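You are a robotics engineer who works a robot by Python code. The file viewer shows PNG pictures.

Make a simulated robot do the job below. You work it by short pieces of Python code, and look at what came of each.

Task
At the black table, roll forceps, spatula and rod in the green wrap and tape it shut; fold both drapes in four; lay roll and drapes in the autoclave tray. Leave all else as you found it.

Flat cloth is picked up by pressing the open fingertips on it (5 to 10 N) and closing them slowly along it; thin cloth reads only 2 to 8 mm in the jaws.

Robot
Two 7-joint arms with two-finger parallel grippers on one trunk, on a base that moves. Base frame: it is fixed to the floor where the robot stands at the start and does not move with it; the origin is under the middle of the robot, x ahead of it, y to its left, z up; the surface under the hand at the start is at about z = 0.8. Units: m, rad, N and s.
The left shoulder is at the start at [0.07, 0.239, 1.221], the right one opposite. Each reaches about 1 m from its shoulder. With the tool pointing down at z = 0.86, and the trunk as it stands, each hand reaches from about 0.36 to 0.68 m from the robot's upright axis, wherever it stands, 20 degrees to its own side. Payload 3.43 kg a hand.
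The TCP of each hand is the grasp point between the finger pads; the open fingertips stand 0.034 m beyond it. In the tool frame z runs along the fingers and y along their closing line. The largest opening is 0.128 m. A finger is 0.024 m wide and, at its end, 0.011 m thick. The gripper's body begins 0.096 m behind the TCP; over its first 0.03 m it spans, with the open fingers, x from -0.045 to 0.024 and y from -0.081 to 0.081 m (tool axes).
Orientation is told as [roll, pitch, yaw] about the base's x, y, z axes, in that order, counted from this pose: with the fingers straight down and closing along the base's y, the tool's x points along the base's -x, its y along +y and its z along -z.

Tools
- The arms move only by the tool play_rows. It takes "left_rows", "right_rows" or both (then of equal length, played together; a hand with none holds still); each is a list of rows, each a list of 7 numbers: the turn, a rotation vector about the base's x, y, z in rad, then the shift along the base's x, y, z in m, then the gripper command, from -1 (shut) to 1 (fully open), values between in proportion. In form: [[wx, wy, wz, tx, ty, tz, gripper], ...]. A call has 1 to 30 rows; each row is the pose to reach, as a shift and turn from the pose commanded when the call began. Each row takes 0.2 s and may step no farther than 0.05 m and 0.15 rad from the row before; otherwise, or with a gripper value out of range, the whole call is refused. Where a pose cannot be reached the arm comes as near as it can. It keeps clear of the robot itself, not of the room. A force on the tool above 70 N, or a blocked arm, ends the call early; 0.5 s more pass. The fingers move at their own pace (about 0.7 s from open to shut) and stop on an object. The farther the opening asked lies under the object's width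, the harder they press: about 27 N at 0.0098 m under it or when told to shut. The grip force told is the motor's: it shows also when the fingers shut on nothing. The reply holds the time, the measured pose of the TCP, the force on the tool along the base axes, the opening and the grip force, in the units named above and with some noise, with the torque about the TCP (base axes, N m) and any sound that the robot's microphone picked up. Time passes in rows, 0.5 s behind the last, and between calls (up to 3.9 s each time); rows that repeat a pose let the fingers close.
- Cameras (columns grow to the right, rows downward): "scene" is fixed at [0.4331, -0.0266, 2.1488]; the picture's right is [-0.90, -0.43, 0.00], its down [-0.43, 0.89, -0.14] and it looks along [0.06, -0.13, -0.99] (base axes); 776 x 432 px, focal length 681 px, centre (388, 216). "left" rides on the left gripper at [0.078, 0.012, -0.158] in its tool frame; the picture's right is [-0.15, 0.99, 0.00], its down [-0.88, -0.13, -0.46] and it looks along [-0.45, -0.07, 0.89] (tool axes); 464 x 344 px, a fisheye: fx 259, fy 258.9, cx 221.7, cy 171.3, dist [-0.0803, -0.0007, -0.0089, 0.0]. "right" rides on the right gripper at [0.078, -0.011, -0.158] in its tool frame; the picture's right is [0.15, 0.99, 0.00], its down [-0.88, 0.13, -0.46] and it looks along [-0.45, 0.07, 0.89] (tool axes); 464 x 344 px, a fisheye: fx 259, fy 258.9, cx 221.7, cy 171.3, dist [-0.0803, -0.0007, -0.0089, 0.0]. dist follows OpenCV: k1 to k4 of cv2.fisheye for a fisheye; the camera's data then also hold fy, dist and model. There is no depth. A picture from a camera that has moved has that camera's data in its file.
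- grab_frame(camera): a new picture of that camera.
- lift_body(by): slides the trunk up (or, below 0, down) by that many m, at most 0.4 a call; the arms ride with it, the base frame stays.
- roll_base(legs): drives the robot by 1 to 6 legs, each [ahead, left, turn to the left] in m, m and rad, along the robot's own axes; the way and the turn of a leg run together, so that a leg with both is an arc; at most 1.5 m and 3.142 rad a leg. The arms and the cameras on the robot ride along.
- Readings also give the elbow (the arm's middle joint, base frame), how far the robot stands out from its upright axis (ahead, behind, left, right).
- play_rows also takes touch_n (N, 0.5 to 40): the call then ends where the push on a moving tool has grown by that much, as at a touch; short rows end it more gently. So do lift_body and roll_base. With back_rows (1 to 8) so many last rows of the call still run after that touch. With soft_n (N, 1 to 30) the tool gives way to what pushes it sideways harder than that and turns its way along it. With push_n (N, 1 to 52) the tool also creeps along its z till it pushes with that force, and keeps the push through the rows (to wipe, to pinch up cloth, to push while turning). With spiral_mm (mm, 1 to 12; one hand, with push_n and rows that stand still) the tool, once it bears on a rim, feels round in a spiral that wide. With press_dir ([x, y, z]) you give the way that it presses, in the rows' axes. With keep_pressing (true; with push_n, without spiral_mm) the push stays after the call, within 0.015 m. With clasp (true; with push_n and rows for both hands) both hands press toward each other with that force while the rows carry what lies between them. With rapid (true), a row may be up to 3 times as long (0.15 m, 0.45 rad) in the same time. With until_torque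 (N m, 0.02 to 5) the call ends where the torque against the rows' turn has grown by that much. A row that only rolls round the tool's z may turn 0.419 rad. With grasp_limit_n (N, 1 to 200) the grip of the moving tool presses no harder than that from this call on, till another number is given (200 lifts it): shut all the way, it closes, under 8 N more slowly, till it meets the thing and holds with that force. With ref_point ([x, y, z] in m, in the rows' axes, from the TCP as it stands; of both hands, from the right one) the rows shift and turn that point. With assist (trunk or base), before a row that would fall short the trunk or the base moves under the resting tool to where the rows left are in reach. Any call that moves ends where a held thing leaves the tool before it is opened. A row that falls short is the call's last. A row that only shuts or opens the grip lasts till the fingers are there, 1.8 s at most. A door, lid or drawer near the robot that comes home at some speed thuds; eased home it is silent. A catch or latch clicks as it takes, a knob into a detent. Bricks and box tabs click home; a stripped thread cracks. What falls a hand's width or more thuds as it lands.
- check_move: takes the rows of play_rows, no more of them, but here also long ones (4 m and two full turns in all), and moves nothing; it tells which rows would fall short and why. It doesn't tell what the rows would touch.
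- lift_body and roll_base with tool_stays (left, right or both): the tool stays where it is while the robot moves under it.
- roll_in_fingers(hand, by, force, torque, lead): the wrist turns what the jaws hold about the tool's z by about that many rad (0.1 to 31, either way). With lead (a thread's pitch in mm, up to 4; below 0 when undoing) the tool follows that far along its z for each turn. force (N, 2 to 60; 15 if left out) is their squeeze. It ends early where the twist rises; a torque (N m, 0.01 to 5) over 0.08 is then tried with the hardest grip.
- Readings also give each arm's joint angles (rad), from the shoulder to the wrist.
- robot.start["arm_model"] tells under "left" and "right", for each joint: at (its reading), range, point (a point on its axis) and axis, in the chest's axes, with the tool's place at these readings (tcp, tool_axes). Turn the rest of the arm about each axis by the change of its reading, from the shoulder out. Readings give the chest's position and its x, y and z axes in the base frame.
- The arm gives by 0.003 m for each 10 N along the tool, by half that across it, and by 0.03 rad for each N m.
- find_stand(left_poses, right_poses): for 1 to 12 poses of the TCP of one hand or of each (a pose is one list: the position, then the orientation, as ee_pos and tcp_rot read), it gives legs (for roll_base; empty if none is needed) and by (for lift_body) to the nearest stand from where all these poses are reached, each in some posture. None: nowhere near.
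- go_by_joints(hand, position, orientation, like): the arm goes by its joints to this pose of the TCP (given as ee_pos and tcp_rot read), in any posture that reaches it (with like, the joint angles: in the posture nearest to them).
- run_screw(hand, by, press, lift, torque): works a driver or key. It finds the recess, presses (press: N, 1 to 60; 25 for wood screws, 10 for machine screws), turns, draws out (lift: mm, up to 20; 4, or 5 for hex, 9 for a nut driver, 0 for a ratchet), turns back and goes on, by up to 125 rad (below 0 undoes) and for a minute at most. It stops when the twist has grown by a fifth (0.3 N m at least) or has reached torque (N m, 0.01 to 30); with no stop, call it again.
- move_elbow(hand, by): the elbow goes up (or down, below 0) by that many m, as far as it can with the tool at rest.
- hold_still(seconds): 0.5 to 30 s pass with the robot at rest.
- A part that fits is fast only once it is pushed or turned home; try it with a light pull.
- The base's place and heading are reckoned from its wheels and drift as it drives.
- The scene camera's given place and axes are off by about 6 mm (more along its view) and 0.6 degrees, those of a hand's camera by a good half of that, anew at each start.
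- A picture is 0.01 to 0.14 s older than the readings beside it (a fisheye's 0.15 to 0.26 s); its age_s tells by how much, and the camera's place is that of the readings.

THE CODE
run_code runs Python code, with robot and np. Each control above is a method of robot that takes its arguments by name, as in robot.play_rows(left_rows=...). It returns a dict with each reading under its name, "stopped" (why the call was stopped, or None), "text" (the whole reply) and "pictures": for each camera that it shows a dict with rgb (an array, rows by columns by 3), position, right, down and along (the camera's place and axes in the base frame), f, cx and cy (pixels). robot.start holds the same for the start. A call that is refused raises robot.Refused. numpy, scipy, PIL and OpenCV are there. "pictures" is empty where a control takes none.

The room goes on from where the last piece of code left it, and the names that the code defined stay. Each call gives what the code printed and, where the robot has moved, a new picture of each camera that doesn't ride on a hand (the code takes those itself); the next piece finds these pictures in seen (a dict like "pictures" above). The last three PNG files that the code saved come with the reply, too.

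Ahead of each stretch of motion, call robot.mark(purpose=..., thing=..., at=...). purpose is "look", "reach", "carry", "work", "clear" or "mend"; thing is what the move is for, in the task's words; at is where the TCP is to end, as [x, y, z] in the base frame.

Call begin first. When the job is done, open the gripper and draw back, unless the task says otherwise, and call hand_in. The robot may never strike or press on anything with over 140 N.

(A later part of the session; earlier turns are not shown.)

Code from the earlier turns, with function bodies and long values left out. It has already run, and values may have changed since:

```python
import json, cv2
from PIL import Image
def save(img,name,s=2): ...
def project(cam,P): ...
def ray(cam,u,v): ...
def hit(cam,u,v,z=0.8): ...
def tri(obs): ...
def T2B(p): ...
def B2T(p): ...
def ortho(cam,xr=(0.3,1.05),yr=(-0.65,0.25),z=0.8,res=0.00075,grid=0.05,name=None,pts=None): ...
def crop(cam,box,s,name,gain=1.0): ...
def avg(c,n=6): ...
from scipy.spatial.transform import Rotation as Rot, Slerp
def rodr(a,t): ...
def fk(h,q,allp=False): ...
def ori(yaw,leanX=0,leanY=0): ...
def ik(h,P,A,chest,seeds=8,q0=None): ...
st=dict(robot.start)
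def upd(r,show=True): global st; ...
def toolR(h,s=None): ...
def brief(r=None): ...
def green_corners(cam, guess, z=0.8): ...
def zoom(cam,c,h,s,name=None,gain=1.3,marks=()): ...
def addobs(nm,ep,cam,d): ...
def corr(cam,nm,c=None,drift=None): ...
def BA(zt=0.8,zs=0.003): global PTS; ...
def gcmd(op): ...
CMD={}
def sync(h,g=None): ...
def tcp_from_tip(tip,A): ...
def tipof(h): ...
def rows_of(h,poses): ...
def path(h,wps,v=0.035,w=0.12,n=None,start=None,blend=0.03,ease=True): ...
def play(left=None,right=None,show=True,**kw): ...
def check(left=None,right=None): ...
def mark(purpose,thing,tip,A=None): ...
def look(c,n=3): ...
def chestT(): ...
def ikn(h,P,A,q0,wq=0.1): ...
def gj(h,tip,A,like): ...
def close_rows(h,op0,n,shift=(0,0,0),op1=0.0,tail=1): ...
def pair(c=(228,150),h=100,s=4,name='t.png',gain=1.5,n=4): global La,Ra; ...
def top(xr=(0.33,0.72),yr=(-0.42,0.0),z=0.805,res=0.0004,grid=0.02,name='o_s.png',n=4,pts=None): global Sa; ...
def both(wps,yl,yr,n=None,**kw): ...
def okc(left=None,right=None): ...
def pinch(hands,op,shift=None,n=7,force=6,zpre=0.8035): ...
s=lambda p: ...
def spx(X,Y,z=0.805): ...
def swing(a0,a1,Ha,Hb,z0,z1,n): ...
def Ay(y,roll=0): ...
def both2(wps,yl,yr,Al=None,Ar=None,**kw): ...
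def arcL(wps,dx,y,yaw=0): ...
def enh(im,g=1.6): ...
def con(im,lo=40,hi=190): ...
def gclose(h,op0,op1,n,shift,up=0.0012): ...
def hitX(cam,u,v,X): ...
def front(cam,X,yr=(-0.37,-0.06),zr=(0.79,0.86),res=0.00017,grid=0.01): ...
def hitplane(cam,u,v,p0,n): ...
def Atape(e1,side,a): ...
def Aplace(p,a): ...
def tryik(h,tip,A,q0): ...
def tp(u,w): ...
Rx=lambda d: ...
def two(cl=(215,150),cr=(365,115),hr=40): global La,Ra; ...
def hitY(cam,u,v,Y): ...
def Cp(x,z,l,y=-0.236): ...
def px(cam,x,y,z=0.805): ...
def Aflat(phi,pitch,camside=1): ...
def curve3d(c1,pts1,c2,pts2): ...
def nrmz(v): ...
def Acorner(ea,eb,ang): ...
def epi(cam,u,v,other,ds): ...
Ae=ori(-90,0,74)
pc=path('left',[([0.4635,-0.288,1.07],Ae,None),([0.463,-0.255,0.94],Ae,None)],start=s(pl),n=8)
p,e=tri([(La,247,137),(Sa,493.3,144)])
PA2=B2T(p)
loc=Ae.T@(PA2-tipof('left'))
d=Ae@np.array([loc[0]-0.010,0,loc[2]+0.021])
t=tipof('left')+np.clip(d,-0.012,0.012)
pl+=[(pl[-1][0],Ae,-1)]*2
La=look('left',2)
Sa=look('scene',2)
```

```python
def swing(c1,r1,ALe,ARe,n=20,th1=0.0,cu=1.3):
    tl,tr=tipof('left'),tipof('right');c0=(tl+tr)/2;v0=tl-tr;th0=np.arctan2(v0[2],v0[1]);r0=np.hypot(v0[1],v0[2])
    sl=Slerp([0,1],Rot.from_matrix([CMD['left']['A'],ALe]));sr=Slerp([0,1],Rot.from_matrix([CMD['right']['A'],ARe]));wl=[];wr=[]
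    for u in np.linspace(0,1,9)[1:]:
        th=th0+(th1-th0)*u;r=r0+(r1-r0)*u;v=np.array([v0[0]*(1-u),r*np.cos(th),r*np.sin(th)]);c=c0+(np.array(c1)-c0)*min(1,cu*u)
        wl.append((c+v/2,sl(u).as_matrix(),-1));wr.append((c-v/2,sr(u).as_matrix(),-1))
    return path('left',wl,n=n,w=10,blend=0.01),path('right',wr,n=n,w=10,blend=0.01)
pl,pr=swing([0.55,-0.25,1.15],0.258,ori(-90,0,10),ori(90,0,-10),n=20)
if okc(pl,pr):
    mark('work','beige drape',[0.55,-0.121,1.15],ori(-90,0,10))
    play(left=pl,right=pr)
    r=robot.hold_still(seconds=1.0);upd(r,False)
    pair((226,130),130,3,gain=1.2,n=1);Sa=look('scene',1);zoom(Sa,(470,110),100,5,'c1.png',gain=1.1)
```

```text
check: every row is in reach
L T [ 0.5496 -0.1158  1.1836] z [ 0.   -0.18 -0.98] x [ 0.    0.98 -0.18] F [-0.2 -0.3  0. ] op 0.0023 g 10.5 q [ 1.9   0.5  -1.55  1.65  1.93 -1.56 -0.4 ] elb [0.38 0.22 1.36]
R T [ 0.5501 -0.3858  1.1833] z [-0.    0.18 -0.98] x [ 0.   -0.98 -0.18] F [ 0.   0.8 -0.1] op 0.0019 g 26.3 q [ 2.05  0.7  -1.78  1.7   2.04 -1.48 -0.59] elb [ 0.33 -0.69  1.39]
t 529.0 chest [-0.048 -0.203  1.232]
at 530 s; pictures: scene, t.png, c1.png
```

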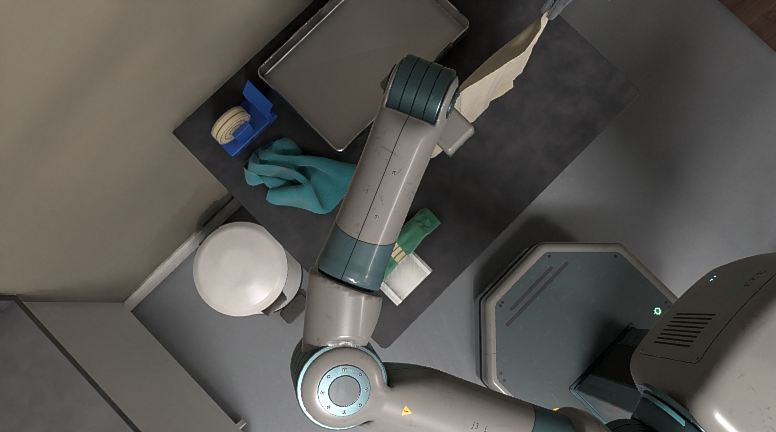

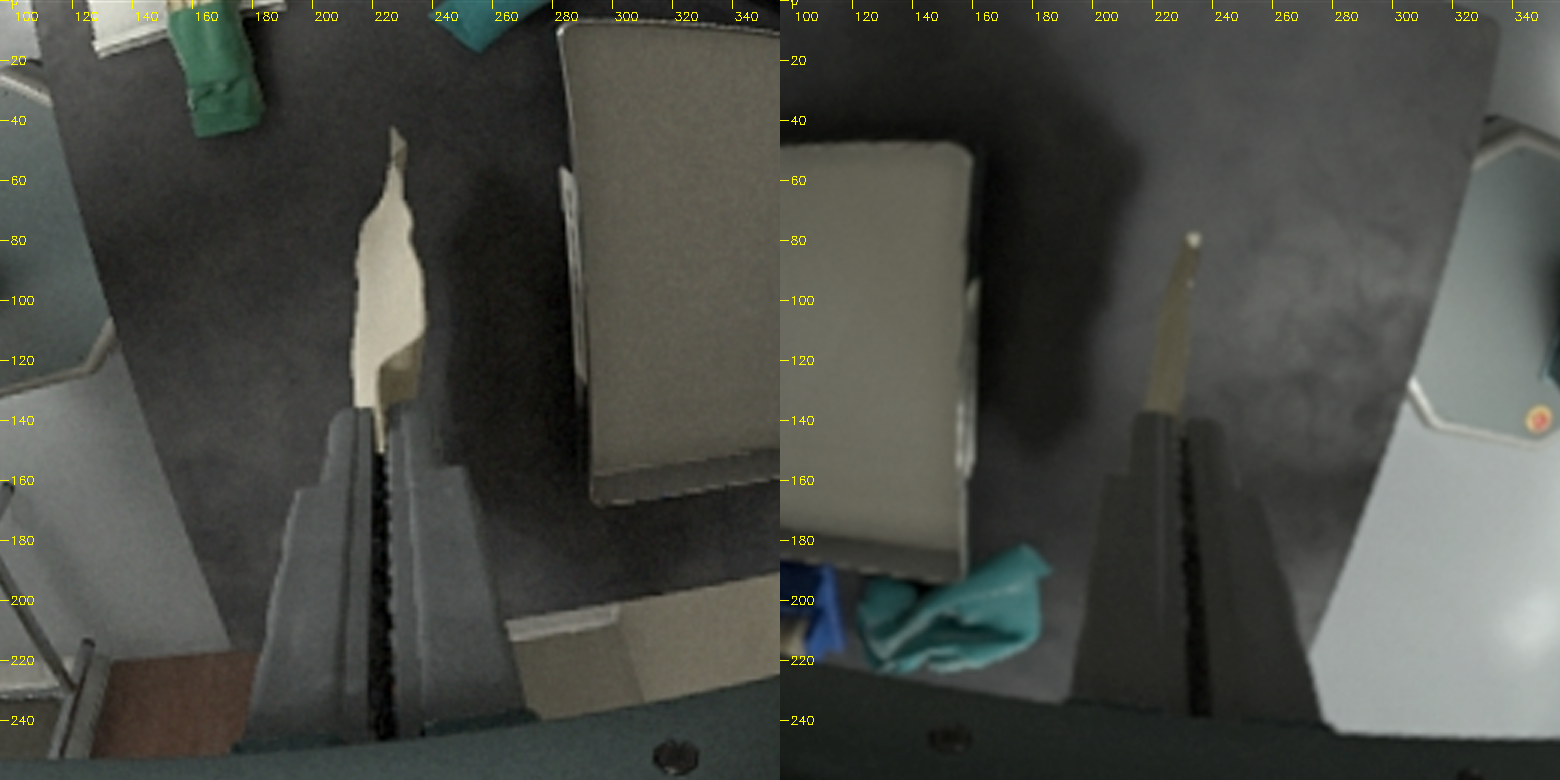

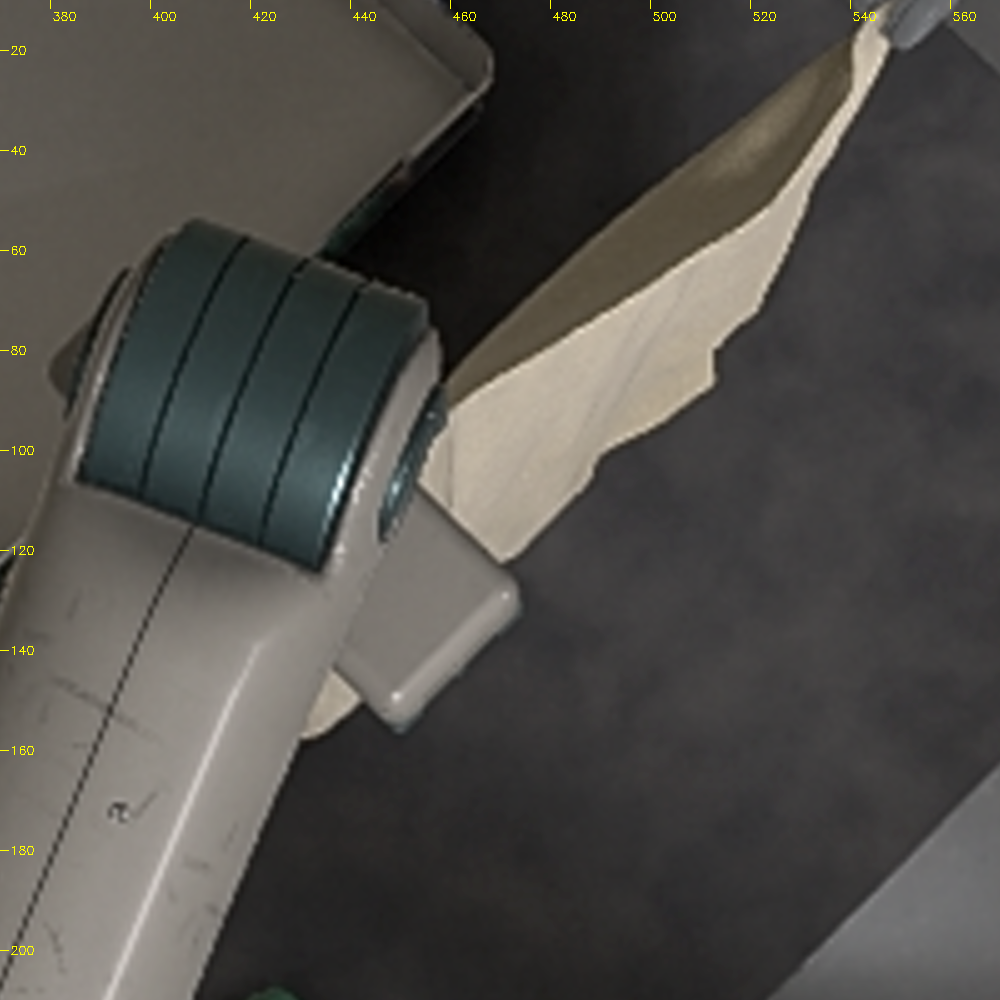

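```python
La=look('left',2);Ra=look('right',2);Sa=look('scene',2)
for nm,c,u,v in (('L',La,227,42),('R',Ra,234,78)):
    print(nm,[(z,B2T(hit(c,u,v,z)).round(3)[:2].tolist(),project(Sa,hit(c,u,v,z)).round(0).tolist()) for z in (0.84,0.86,0.88,0.90,0.92)])
Image.fromarray(np.hstack([zoom(La,(226,75),45,9,gain=1.2),zoom(Ra,(230,100),45,9,gain=1.4)])).save('t.png')
zoom(Sa,(475,110),60,9,'c1.png',gain=1.0)
```

```text
L [(0.84, [0.569, -0.086], [401.0, 170.0]), (0.86, [0.569, -0.083], [400.0, 169.0]), (0.88, [0.568, -0.08], [400.0, 169.0]), (0.9, [0.568, -0.077], [399.0, 168.0]), (0.92, [0.567, -0.074], [398.0, 167.0])]
R [(0.84, [0.535, -0.354], [508.0, 90.0]), (0.86, [0.536, -0.359], [512.0, 84.0]), (0.88, [0.538, -0.365], [515.0, 79.0]), (0.9, [0.539, -0.371], [519.0, 73.0]), (0.92, [0.54, -0.376], [522.0, 67.0])]
at 530 s; pictures: t.png, c1.png
```

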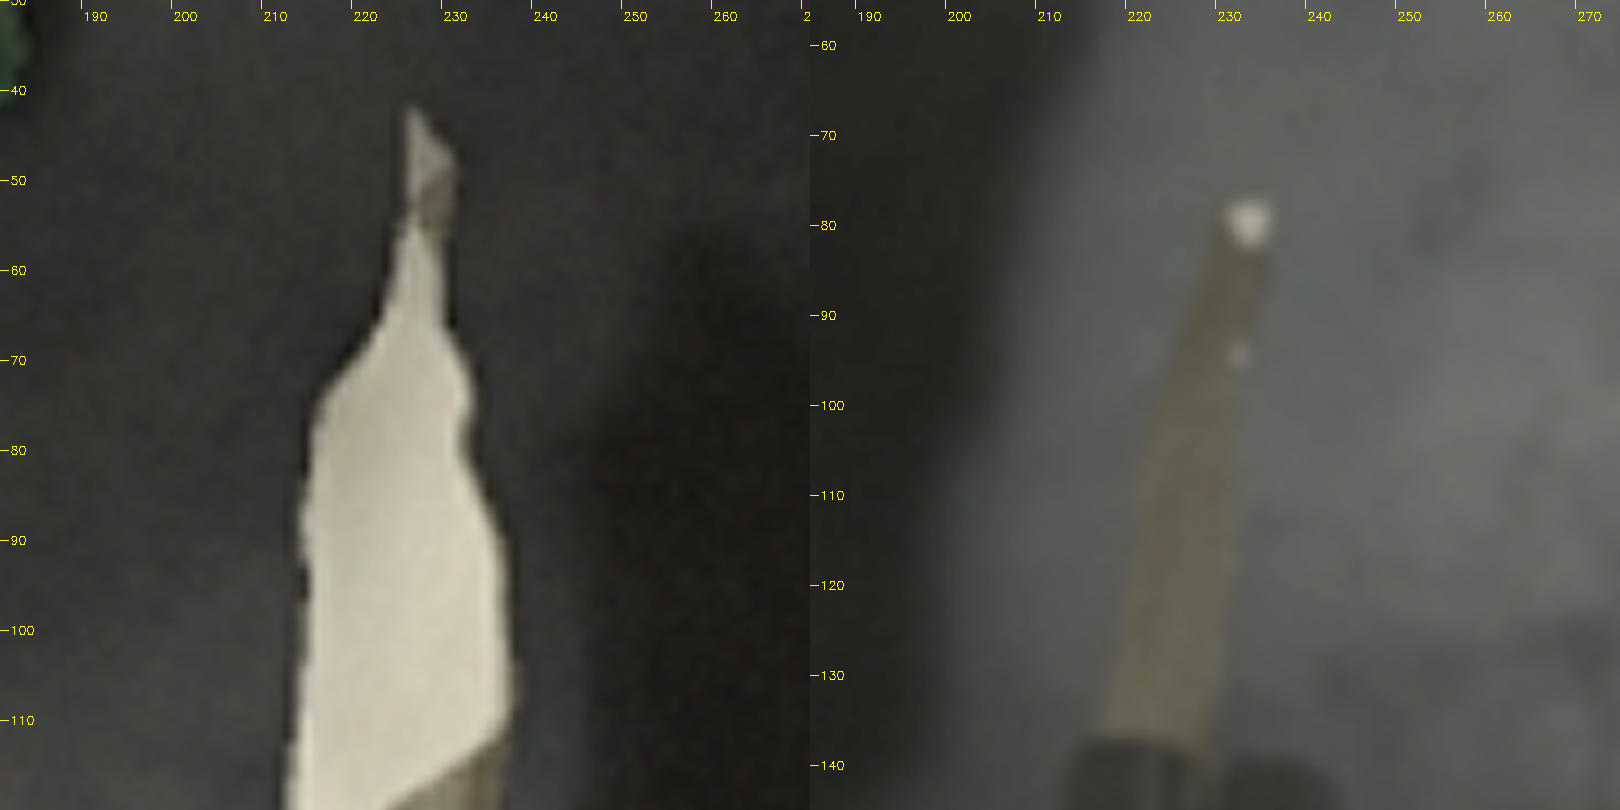

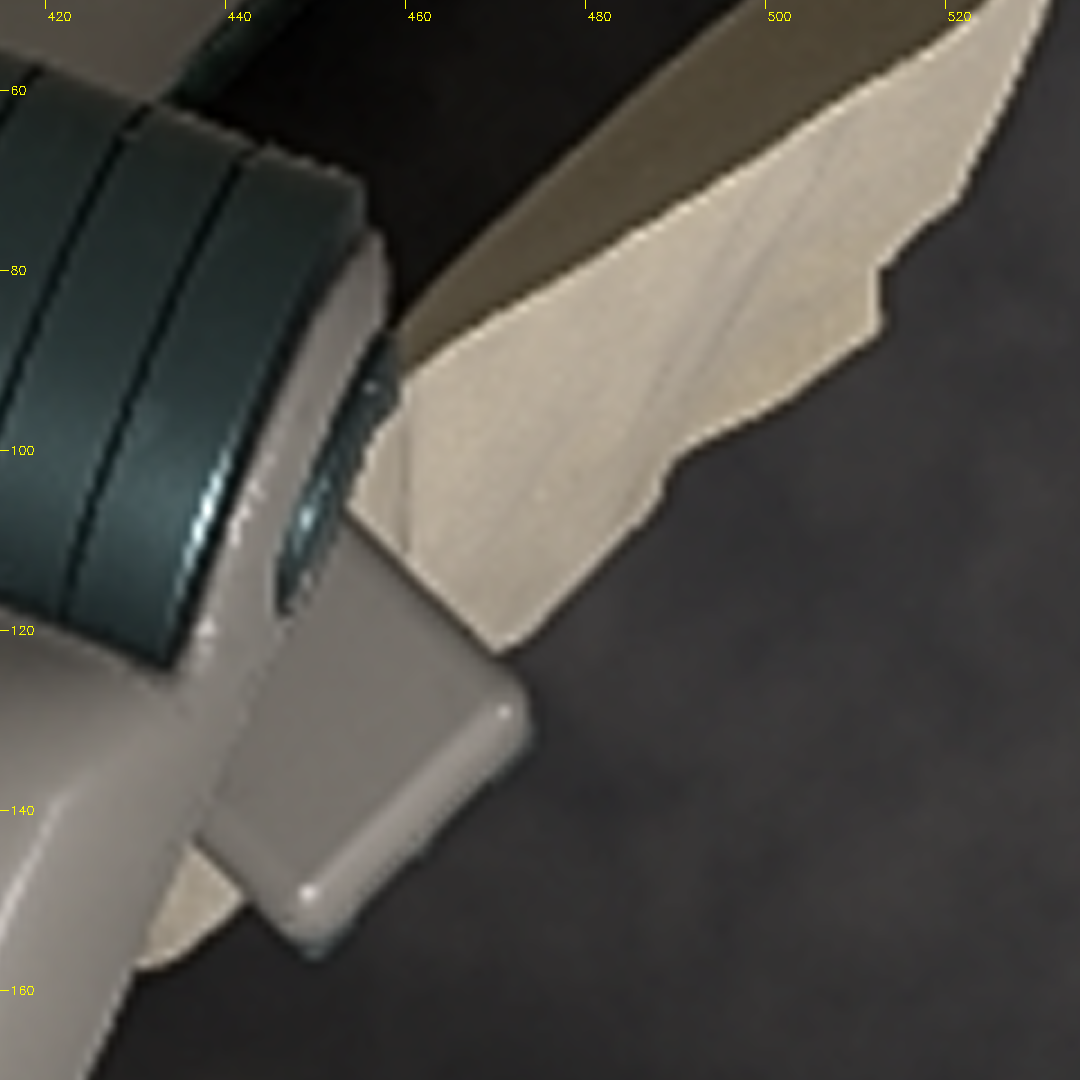

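```python
AL1,AR1=ori(-90,0,10),ori(90,0,-10)
pl=path('left',[([0.55,-0.106,1.15],AL1,-1)],n=8,ease=False);pr=path('right',[([0.55,-0.394,1.15],AR1,-1)],n=8,ease=False)
play(left=pl,right=pr,touch_n=3)
print(tipof('left'),tipof('right'),np.linalg.norm(tipof('left')-tipof('right')))
pair((226,130),130,3,gain=1.2,n=1);Sa=look('scene',1);zoom(Sa,(470,100),100,5,'c1.png',gain=1.1)
```

```text
STOPPED: stopped in row 6 (right hand): the force on the tool changed by as much as was asked; the commanded pose now lies on the row's line, as far along as the tool got
L T [ 0.5499 -0.1095  1.1836] z [ 0.   -0.18 -0.98] x [ 0.    0.98 -0.18] F [-0.  -2.2  0.1] op 0.0023 g 10.6 q [ 1.89  0.52 -1.54  1.66  1.93 -1.56 -0.41] elb [0.38 0.22 1.36]
R T [ 0.5499 -0.3927  1.1834] z [-0.    0.18 -0.98] x [ 0.   -0.98 -0.18] F [-0.1  3.1  0. ] op 0.0019 g 26.7 q [ 2.05  0.71 -1.77  1.7   2.04 -1.49 -0.6 ] elb [ 0.33 -0.69  1.38]
t 532.2 chest [-0.048 -0.203  1.232]
[ 0.55007364 -0.11554082  1.15013763] [ 0.54987015 -0.38662726  1.14994931] 0.27108657893350485
at 533 s; pictures: scene, t.png, c1.png
```

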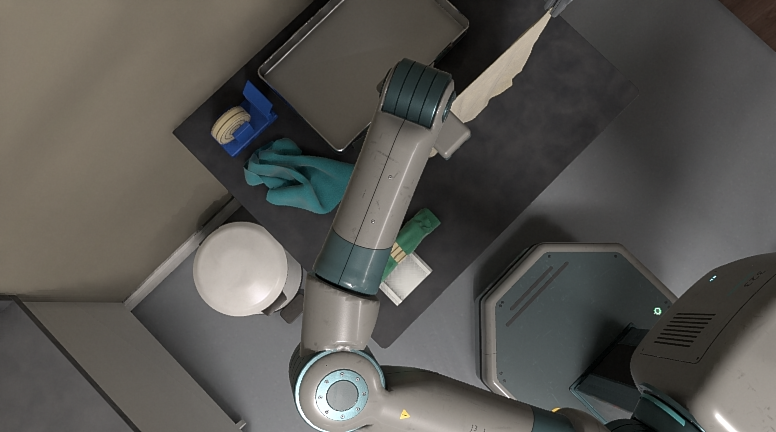

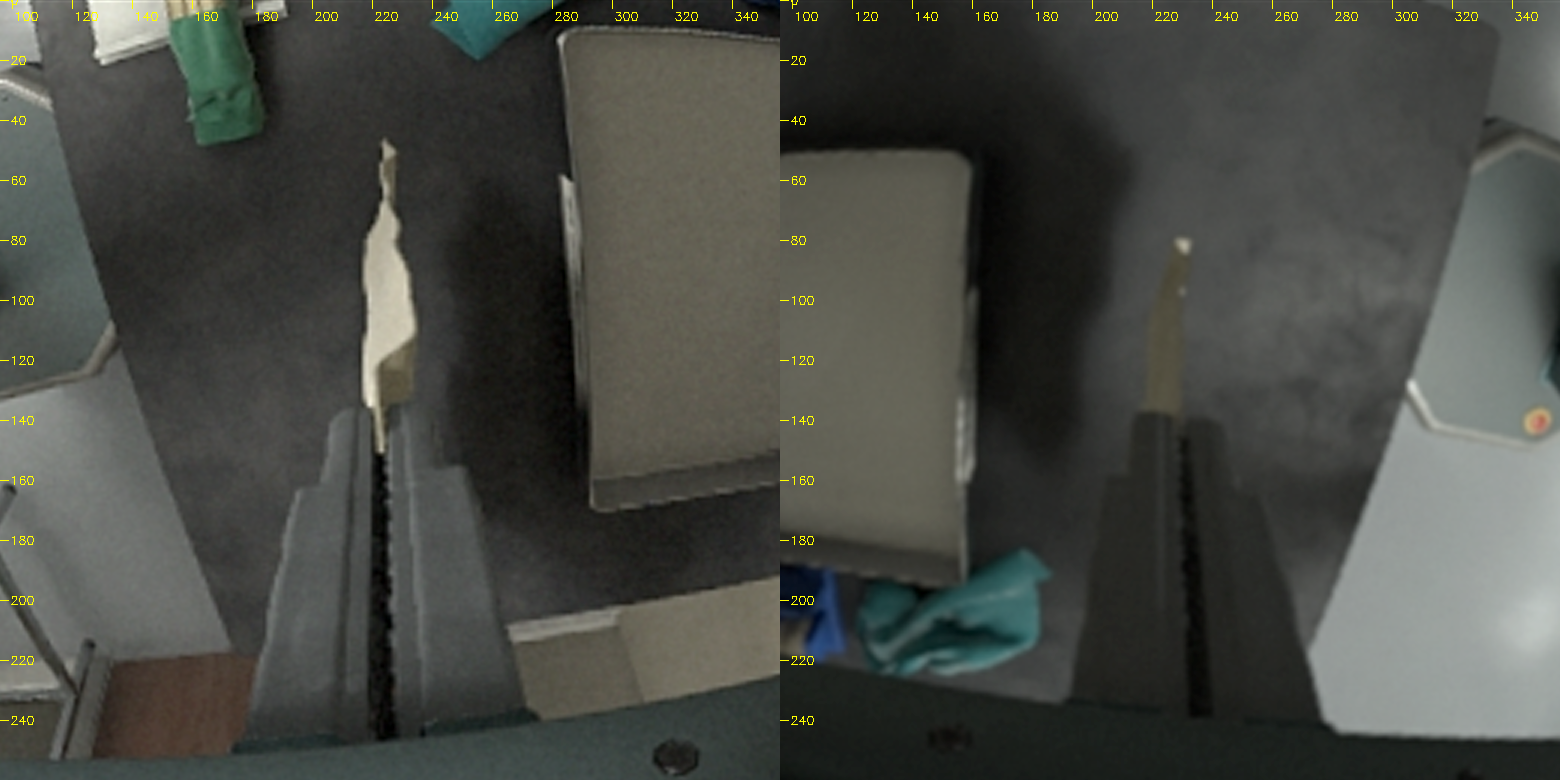

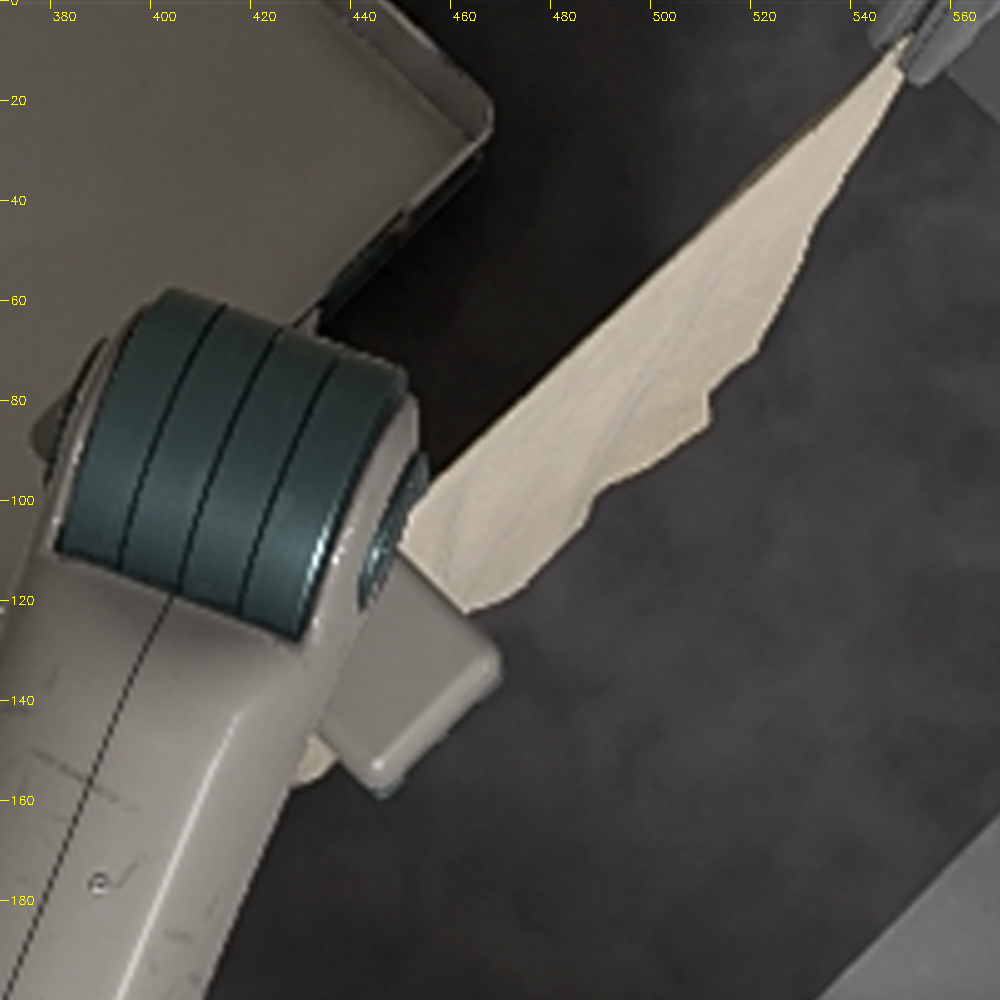

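```python
import inspect
brief()
```

```text
L T [ 0.5499 -0.1095  1.1836] z [ 0.   -0.18 -0.98] x [ 0.    0.98 -0.18] F [-0.  -2.2  0.1] op 0.0023 g 10.6 q [ 1.89  0.52 -1.54  1.66  1.93 -1.56 -0.41] elb [0.38 0.22 1.36]
R T [ 0.5499 -0.3927  1.1834] z [-0.    0.18 -0.98] x [ 0.   -0.98 -0.18] F [-0.1  3.1  0. ] op 0.0019 g 26.7 q [ 2.05  0.71 -1.77  1.7   2.04 -1.49 -0.6 ] elb [ 0.33 -0.69  1.38]
t 532.2 chest [-0.048 -0.203  1.232]
at 533 s; pictures: none, as the robot has not moved
```

```python
top((0.30,1.0),(-0.70,0.25),z=0.801,res=0.0007,grid=0.05,name='o_s.png')
La=look('left',3);Ra=look('right',3)
Image.fromarray(np.hstack([cv2.resize(La['rgb'],None,fx=2,fy=2,interpolation=cv2.INTER_CUBIC),cv2.resize(Ra['rgb'],None,fx=2,fy=2,interpolation=cv2.INTER_CUBIC)])).save('t.png')
Image.fromarray(cv2.resize(Sa['rgb'],None,fx=2,fy=2,interpolation=cv2.INTER_CUBIC)).save('s.png')
```

```text
at 533 s; pictures: o_s.png, t.png, s.png
```

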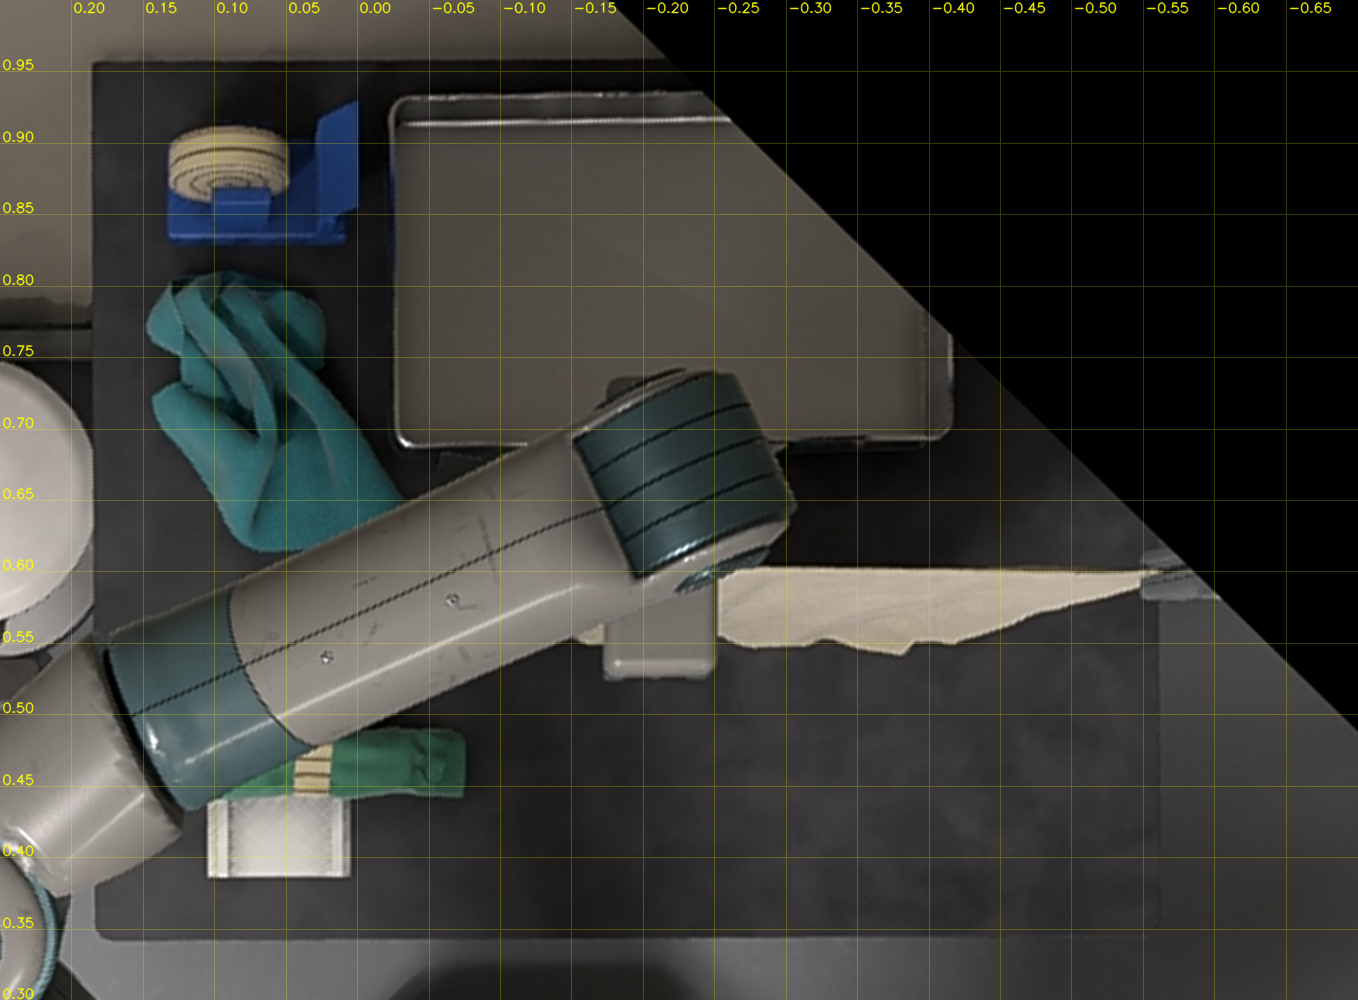

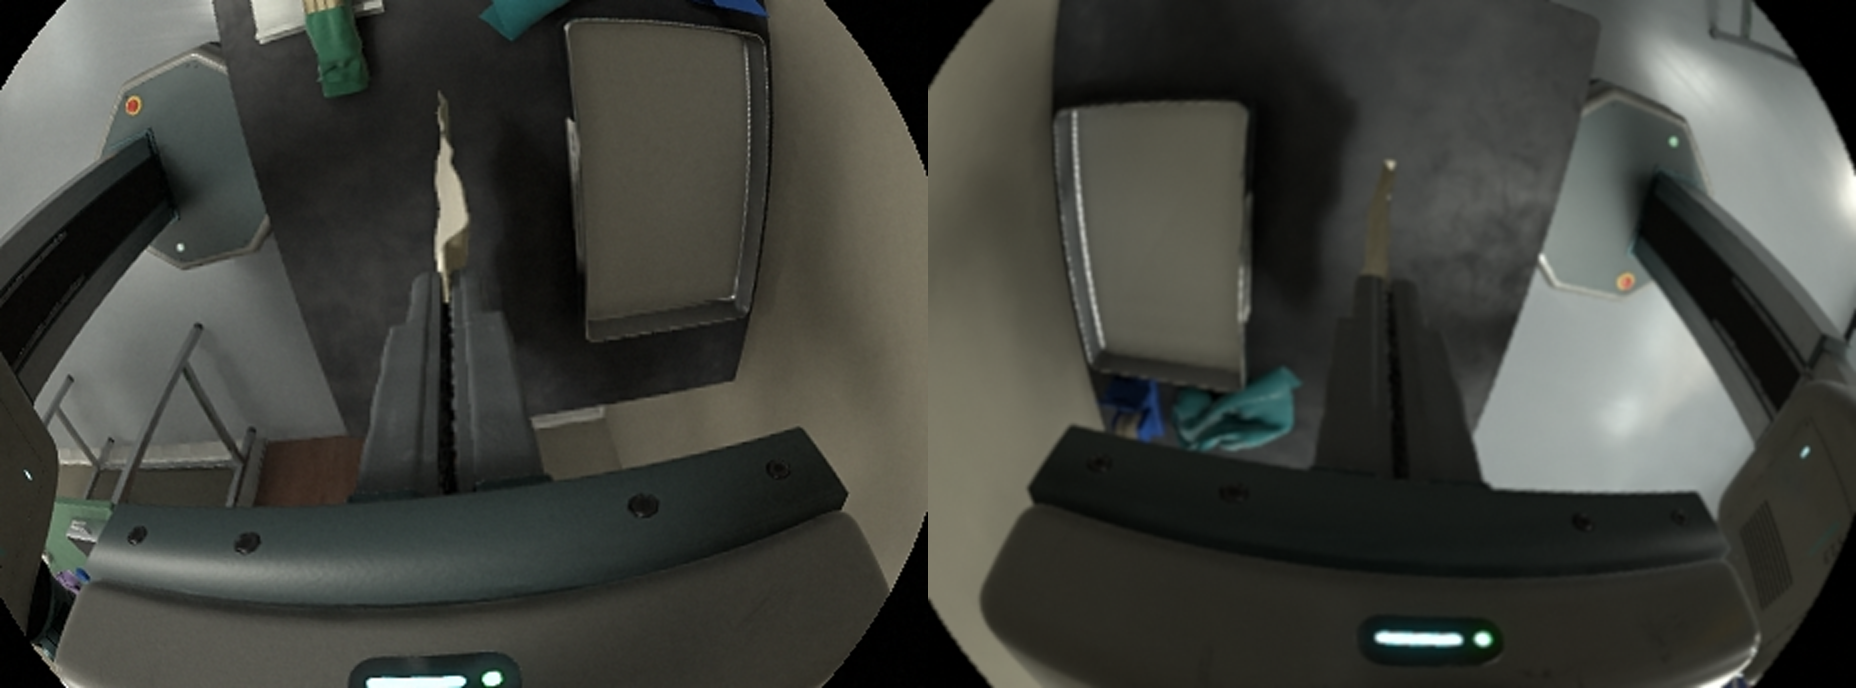

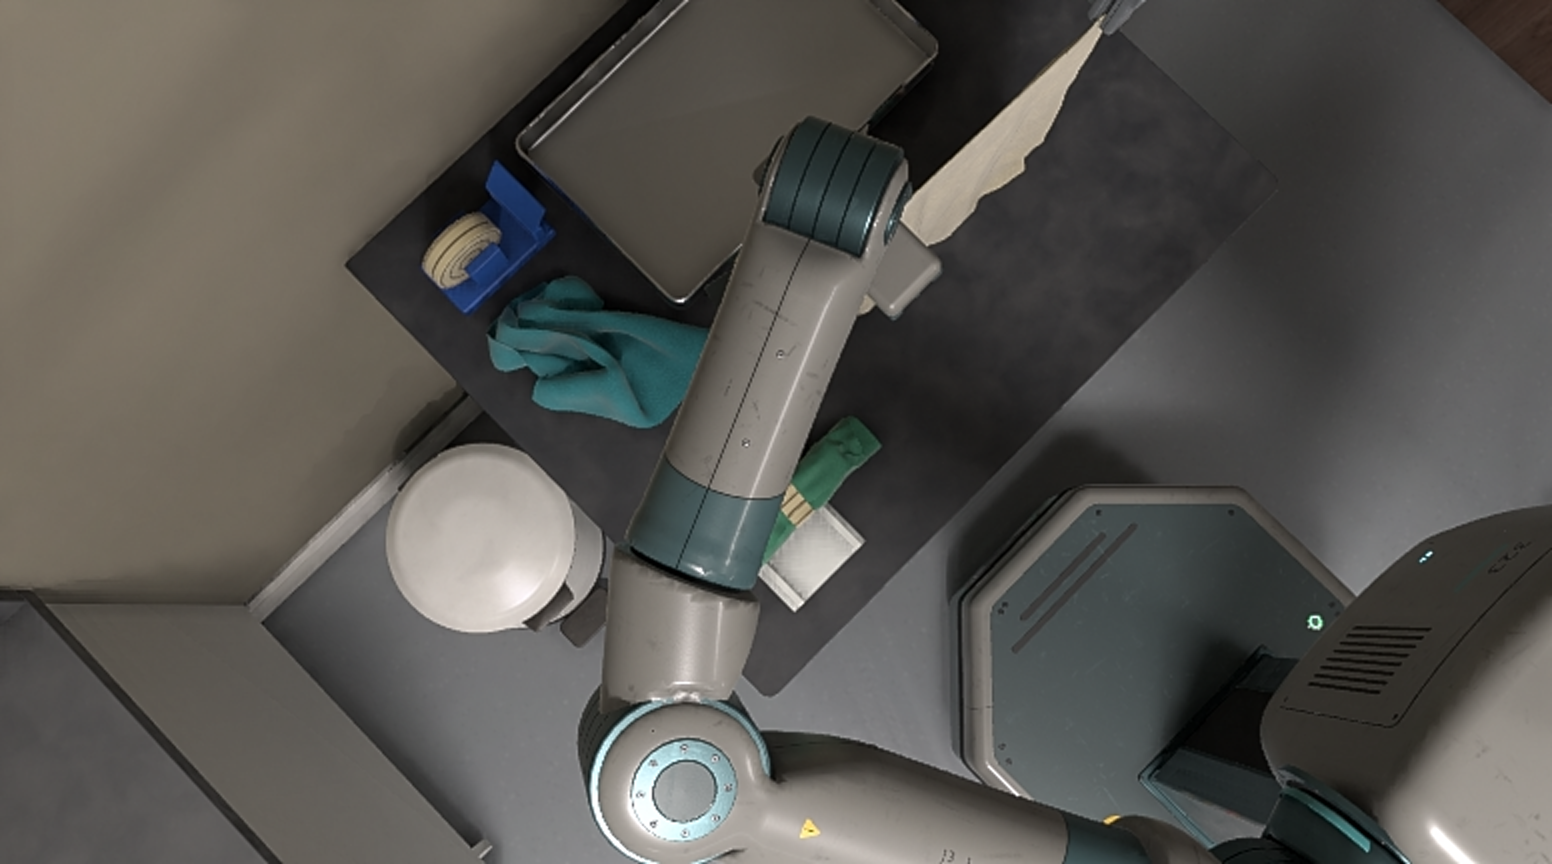

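```python
def ALx(l): return ori(-90,l,10)
def ARx(l): return ori(90,l,-10)
yc=-0.44;hs=0.1345
def two(wps,yc=yc,hs=hs,**kw):
    pl=path('left',[([x,yc+hs,z],ALx(l),g) for x,z,l,g in wps],**kw);kw=dict(kw);kw['n']=len(pl)
    pr=path('right',[([x,yc-hs,z],ARx(l),g) for x,z,l,g in wps],**kw)
    return pl,pr
W=[(0.47,1.13,0,-1),(0.53,1.07,0,-1),(0.60,1.01,-10,-1),(0.665,0.945,-25,-1),(0.61,0.90,-35,-1),(0.56,0.85,-45,-1),(0.53,0.812,-55,-1)]
pl,pr=two(W,n=30)
check(pl,pr)
qr=st['right_joint angles'];ql=st['left_joint angles']
for x,z,l,g in W:
    a=tryik('left',[x,yc+hs,z],ALx(l),ql);b=tryik('right',[x,yc-hs,z],ARx(l),qr);ql=a[0];qr=b[0];print(a,b)
print()
for cs in (1,-1):
  for hd in (90,70,50):
    for pit in (10,25):
        A,h,n=Aflat(hd,pit,cs);print(cs,hd,pit,tryik('right',[0.575,-0.565,0.80],A,qr))
print(robot.start['arm_model']['right'])
```

```text
check: every row is in reach
(array([ 1.93,  0.15, -1.59,  1.66,  1.94, -1.4 , -0.07]), np.float64(0.0), array([0.42, 0.07, 1.38])) (array([ 2.08,  1.15, -1.78,  1.87,  1.97, -1.64, -0.83]), np.float64(0.0), array([ 0.2 , -0.82,  1.33]))
(array([ 1.82,  0.13, -1.63,  1.52,  1.85, -1.38, -0.2 ]), np.float64(0.0), array([0.43, 0.06, 1.33])) (array([ 1.9 ,  1.07, -1.76,  1.72,  1.88, -1.54, -0.92]), np.float64(0.0), array([ 0.24, -0.8 ,  1.3 ]))
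(array([ 1.7 ,  0.12, -1.66,  1.46,  1.58, -1.3 , -0.24]), np.float64(0.0), array([0.44, 0.06, 1.29])) (array([ 1.69,  1.05, -1.64,  1.67,  1.68, -1.36, -0.96]), np.float64(0.0), array([ 0.26, -0.79,  1.26]))
(array([ 1.54,  0.12, -1.65,  1.46,  1.15, -1.23, -0.18]), np.float64(0.0), array([0.44, 0.06, 1.21])) (array([ 1.43,  1.05, -1.49,  1.67,  1.38, -1.08, -0.95]), np.float64(0.0), array([ 0.26, -0.79,  1.2 ]))
(array([ 1.41,  0.16, -1.68,  1.75,  0.76, -1.33,  0.09]), np.float64(0.0), array([0.44, 0.08, 1.16])) (array([ 1.17,  1.2 , -1.38,  1.95,  1.02, -0.89, -0.73]), np.float64(0.0), array([ 0.19, -0.83,  1.17]))
(array([ 1.22,  0.15, -1.74,  1.9 ,  0.37, -1.49,  0.22]), np.float64(0.0), array([0.42, 0.07, 1.08])) (array([ 0.82,  1.29, -1.28,  2.11,  0.5 , -0.72, -0.41]), np.float64(0.0), array([ 0.14, -0.84,  1.14]))
(array([ 0.82,  0.16, -1.56,  1.92, -0.13, -1.57, -0.04]), np.float64(0.0), array([0.33, 0.08, 0.94])) (array([ 0.47,  1.29, -1.14,  2.13, -0.1 , -0.64, -0.04]), np.float64(0.0), array([ 0.1 , -0.84,  1.11]))

1 90 10 (array([ 0.94,  0.61, -1.33,  0.17, -0.37,  1.87, -0.64]), np.float64(0.0062), array([ 0.32, -0.66,  1.02]))
1 90 25 (array([ 1.  ,  0.84, -1.45,  0.72, -0.46,  1.48, -0.49]), np.float64(0.0), array([ 0.28, -0.74,  1.07]))
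1 70 10 (array([ 0.67,  0.95, -1.13,  0.95, -0.21,  1.22, -0.52]), np.float64(0.0), array([ 0.2 , -0.77,  1.03]))
1 70 25 (array([ 0.79,  1.07, -1.25,  1.2 , -0.43,  0.98, -0.31]), np.float64(0.0), array([ 0.19, -0.8 ,  1.08]))
1 50 10 (array([ 0.34,  1.07, -0.86,  1.37, -0.06,  0.7 , -0.6 ]), np.float64(0.0), array([ 0.12, -0.8 ,  1.02]))
1 50 25 (array([ 0.59,  1.19, -1.15,  1.54, -0.31,  0.46, -0.27]), np.float64(0.0), array([ 0.14, -0.83,  1.09]))
-1 90 10 (array([ 0.88,  0.56, -0.36,  0.17,  1.86, -1.93, -0.58]), np.float64(0.0062), array([ 0.32, -0.66,  1.02]))
-1 90 25 (array([ 0.75,  0.73, -0.6 ,  0.72,  2.03, -1.68, -0.3 ]), np.float64(0.0), array([ 0.27, -0.71,  1.01]))
-1 70 10 (array([ 0.93,  0.98, -1.69,  0.95,  0.17,  1.22,  2.42]), np.float64(0.0), array([ 0.23, -0.78,  1.07]))
-1 70 25 (array([ 0.36,  0.76, -0.19,  1.2 ,  1.91, -1.35,  0.06]), np.float64(0.0), array([ 0.16, -0.73,  0.95]))
-1 50 10 (array([ 0.76,  1.14, -1.53,  1.37,  0.48,  0.75,  2.17]), np.float64(0.0), array([ 0.17, -0.81,  1.08]))
-1 50 25 (array([ 0.08,  0.74, -0.01,  1.54,  1.74, -0.98,  0.39]), np.float64(0.0), array([ 0.08, -0.73,  0.92]))
{'at': [-0.31992, 2.08689, 0.25901, 2.21273, -1.22382, 1.20672, -2.41327], 'range': [[-1.15192, 2.96706], [-0.40143, 2.56563], [-2.56563, 2.56563], [0.03491, 2.51327], [-2.86234, 2.86234], [-2.00713, 2.00713], [-3.00197, 3.00197]], 'point': [[0.0655, -0.1614, 0.0009], [0.0655, -0.2375, 0.001], [0.0853, -0.3492, 0.0614], [0.1635, -0.6057, 0.1996], [0.2622, -0.559, 0.1721], [0.4223, -0.4168, 0.0913], [0.4226, -0.4169, 0.0363]], 'axis': [[0.0, -1.0, 0.0016], [-0.9504, 0.0005, 0.3111], [0.1535, -0.869, 0.4703], [0.0181, 0.4784, 0.878], [0.6995, 0.6214, -0.353], [-0.6657, 0.7462, -0.0055], [0.006, -0.0019, -1.0]], 'slides': [False, False, False, False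, False, False, False], 'tcp': [0.4237, -0.4172, -0.1447], 'tool_axes': [[-1.0, -0.0001, -0.006], [-0.0001, 1.0, -0.0019], [0.006, -0.0019, -1.0]]}
at 533 s; pictures: scene
```

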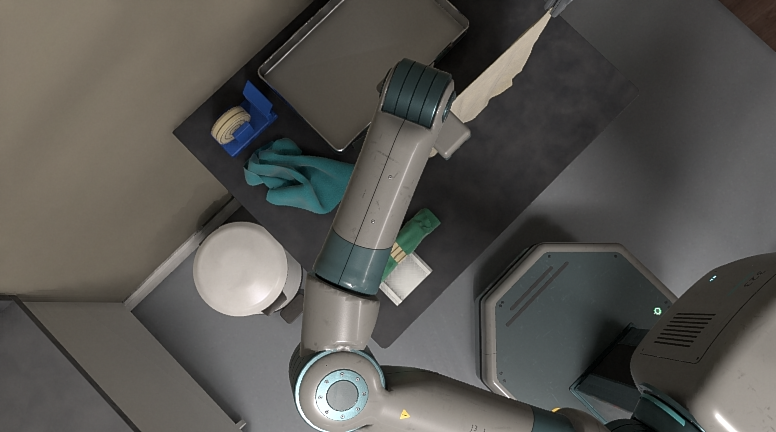

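```python
Sa=look('scene',8);La=look('left',6);Ra=look('right',6)
a=zoom(Sa,(490,85),85,6,gain=1.2);b=zoom(La,(223,95),60,8,gain=1.3);c=zoom(Ra,(230,105),45,10,gain=2.2)
Image.fromarray(a).save('s.png')
H=max(b.shape[0],c.shape[0]);pad=lambda i:np.pad(i,((0,H-i.shape[0]),(0,0),(0,0)))
Image.fromarray(np.hstack([pad(b),pad(c)])).save('t.png')
```

```text
at 533 s; pictures: s.png, t.png
```

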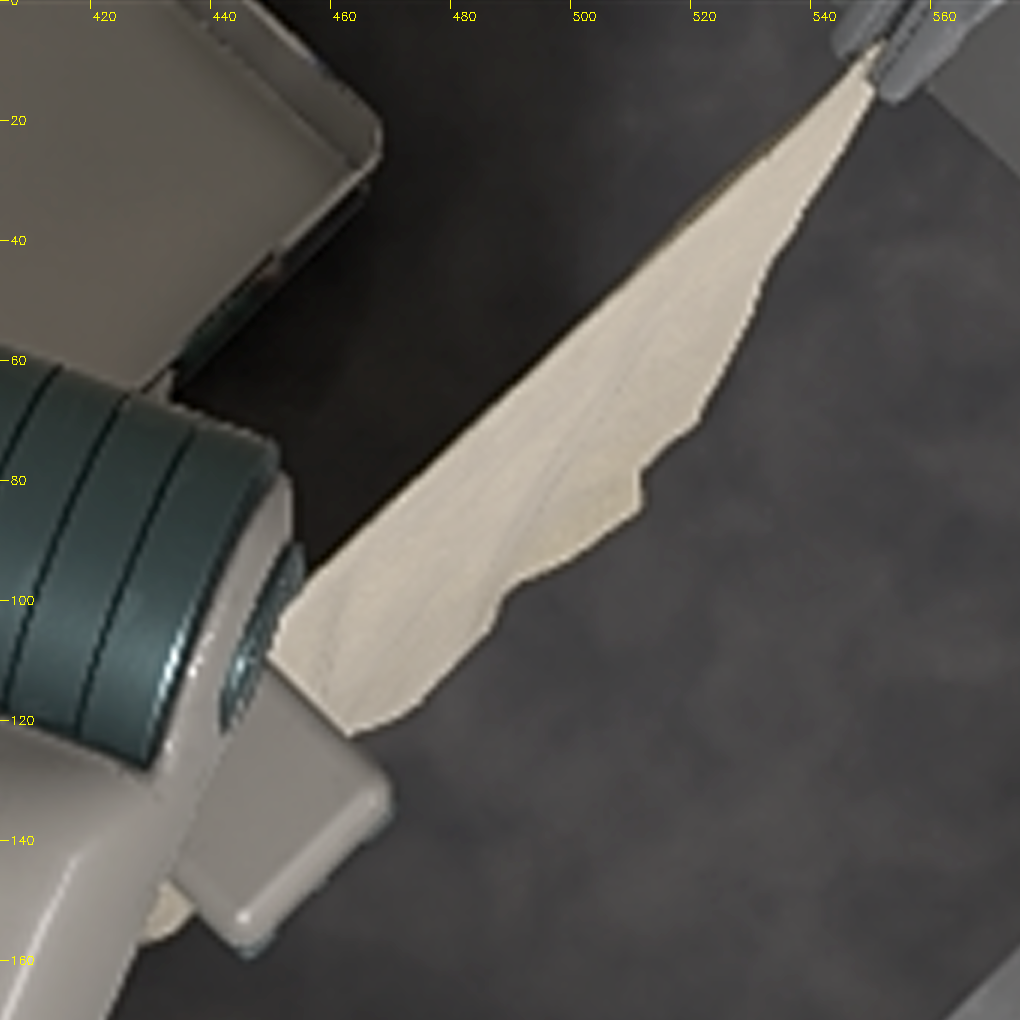

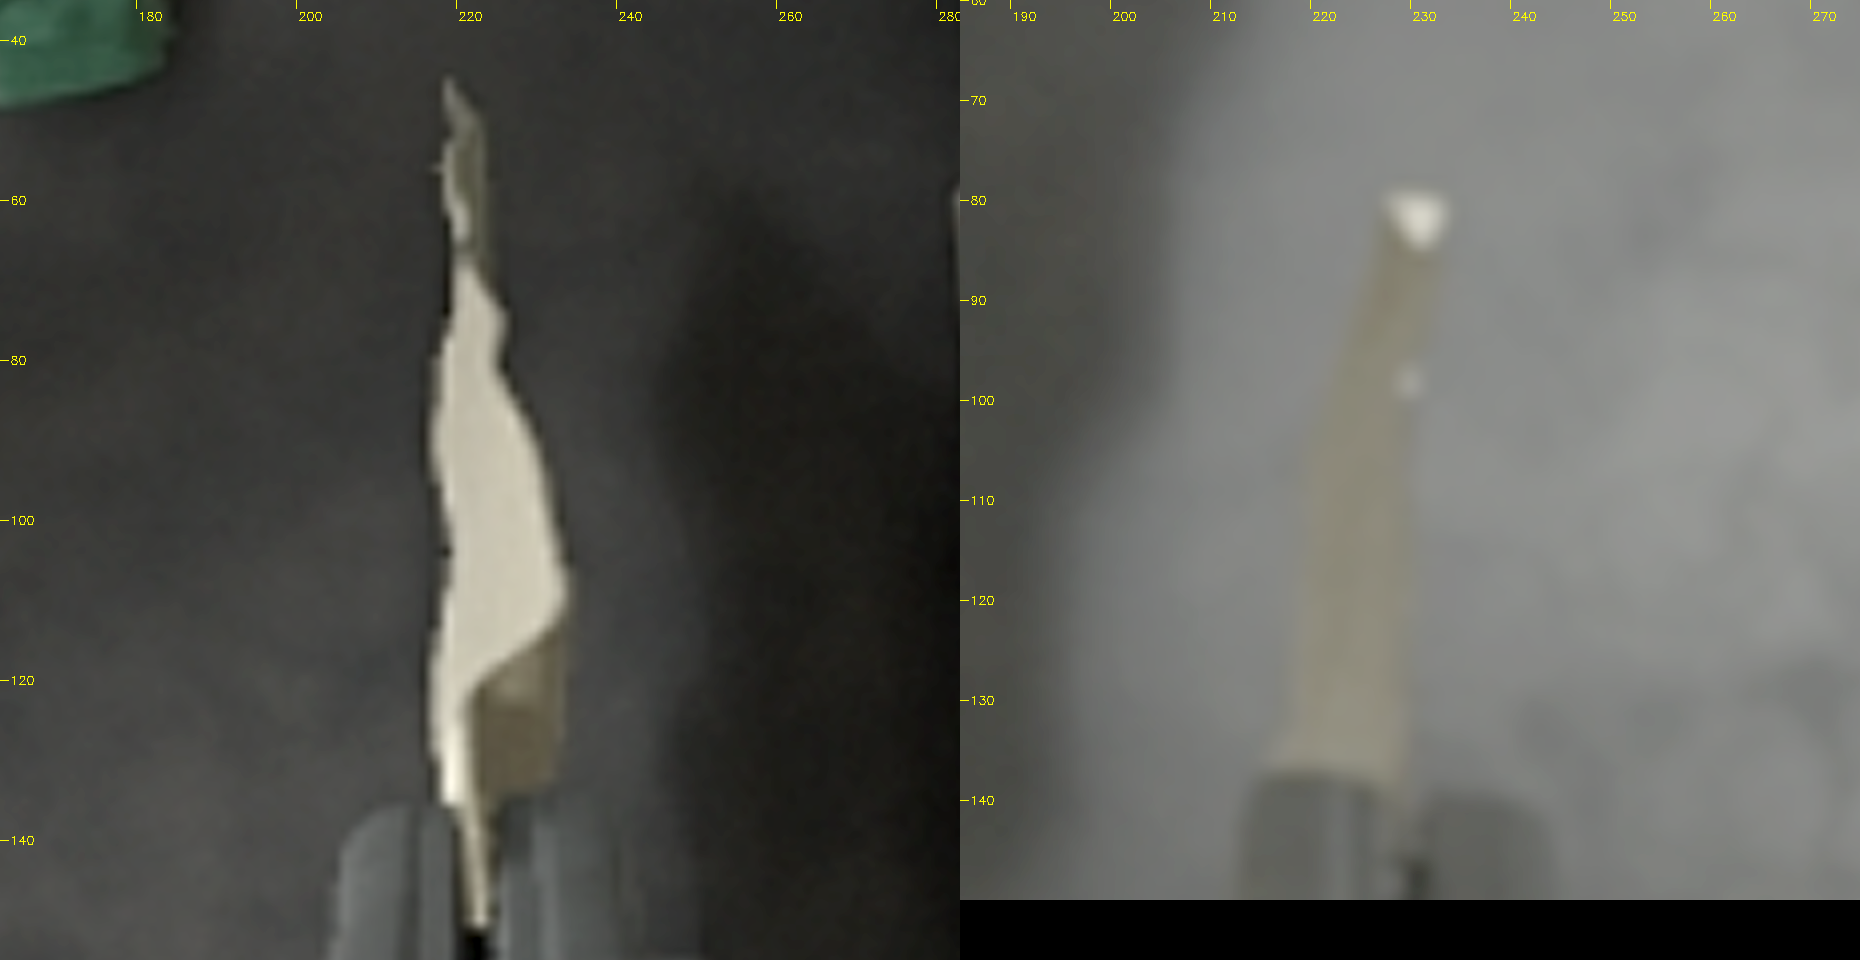

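```python
p,e=tri([(Sa,511.5,85.5),(Ra,231,80)]);pc=B2T(p);print(pc,e)
print(curve3d(Sa,[(511.5,85.5),(511.5,78.5),(521,70),(529,55),(533,45),(542,29)],Ra,[(232,80),(232,90),(230,100),(229,120),(228,138)]))
for z in (0.84,0.85,0.86,0.87,0.88,0.89):
    q=B2T(hit(La,219,45,z));print(z,q.round(3),np.linalg.norm(q-pc).round(3),np.linalg.norm(q-tipof('left')).round(3),project(Sa,T2B(q)).round(0))
print(np.linalg.norm(pc-tipof('right')))
# top edge in the scene picture
for u,v in[(550,8),(520,35),(500,56),(480,74),(457,95)]: print(hitX(Sa,u,v,0.55).round(3))
```

```text
[ 0.53797872 -0.35924379  0.85439266] [array([-1.1, -0.7]), array([ 1.3, -0.1])]
[[ 0.537  -0.3594  0.8545  0.8   ]
 [ 0.5393 -0.3479  0.913   0.    ]
 [ 0.5403 -0.3749  0.9069  0.8   ]
 [ 0.5441 -0.3881  0.9524  0.1   ]
 [ 0.5454 -0.383   1.0075  0.    ]
 [ 0.5484 -0.3922  1.0574  0.    ]]
0.84 [ 0.554 -0.083  0.84 ] 0.277 0.312 [405. 177.]
0.85 [ 0.554 -0.082  0.85 ] 0.278 0.302 [405. 176.]
0.86 [ 0.554 -0.08   0.86 ] 0.28 0.292 [405. 176.]
0.87 [ 0.554 -0.079  0.87 ] 0.281 0.283 [404. 175.]
0.88 [ 0.554 -0.077  0.88 ] 0.284 0.273 [404. 175.]
0.89 [ 0.554 -0.076  0.89 ] 0.286 0.263 [403. 174.]
0.2970605941048128
[ 0.55  -0.377  1.161]
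[ 0.55  -0.306  1.175]
[ 0.55  -0.266  1.162]
[ 0.55  -0.221  1.172]
[ 0.55  -0.171  1.18 ]
at 533 s; pictures: none, as the robot has not moved
```

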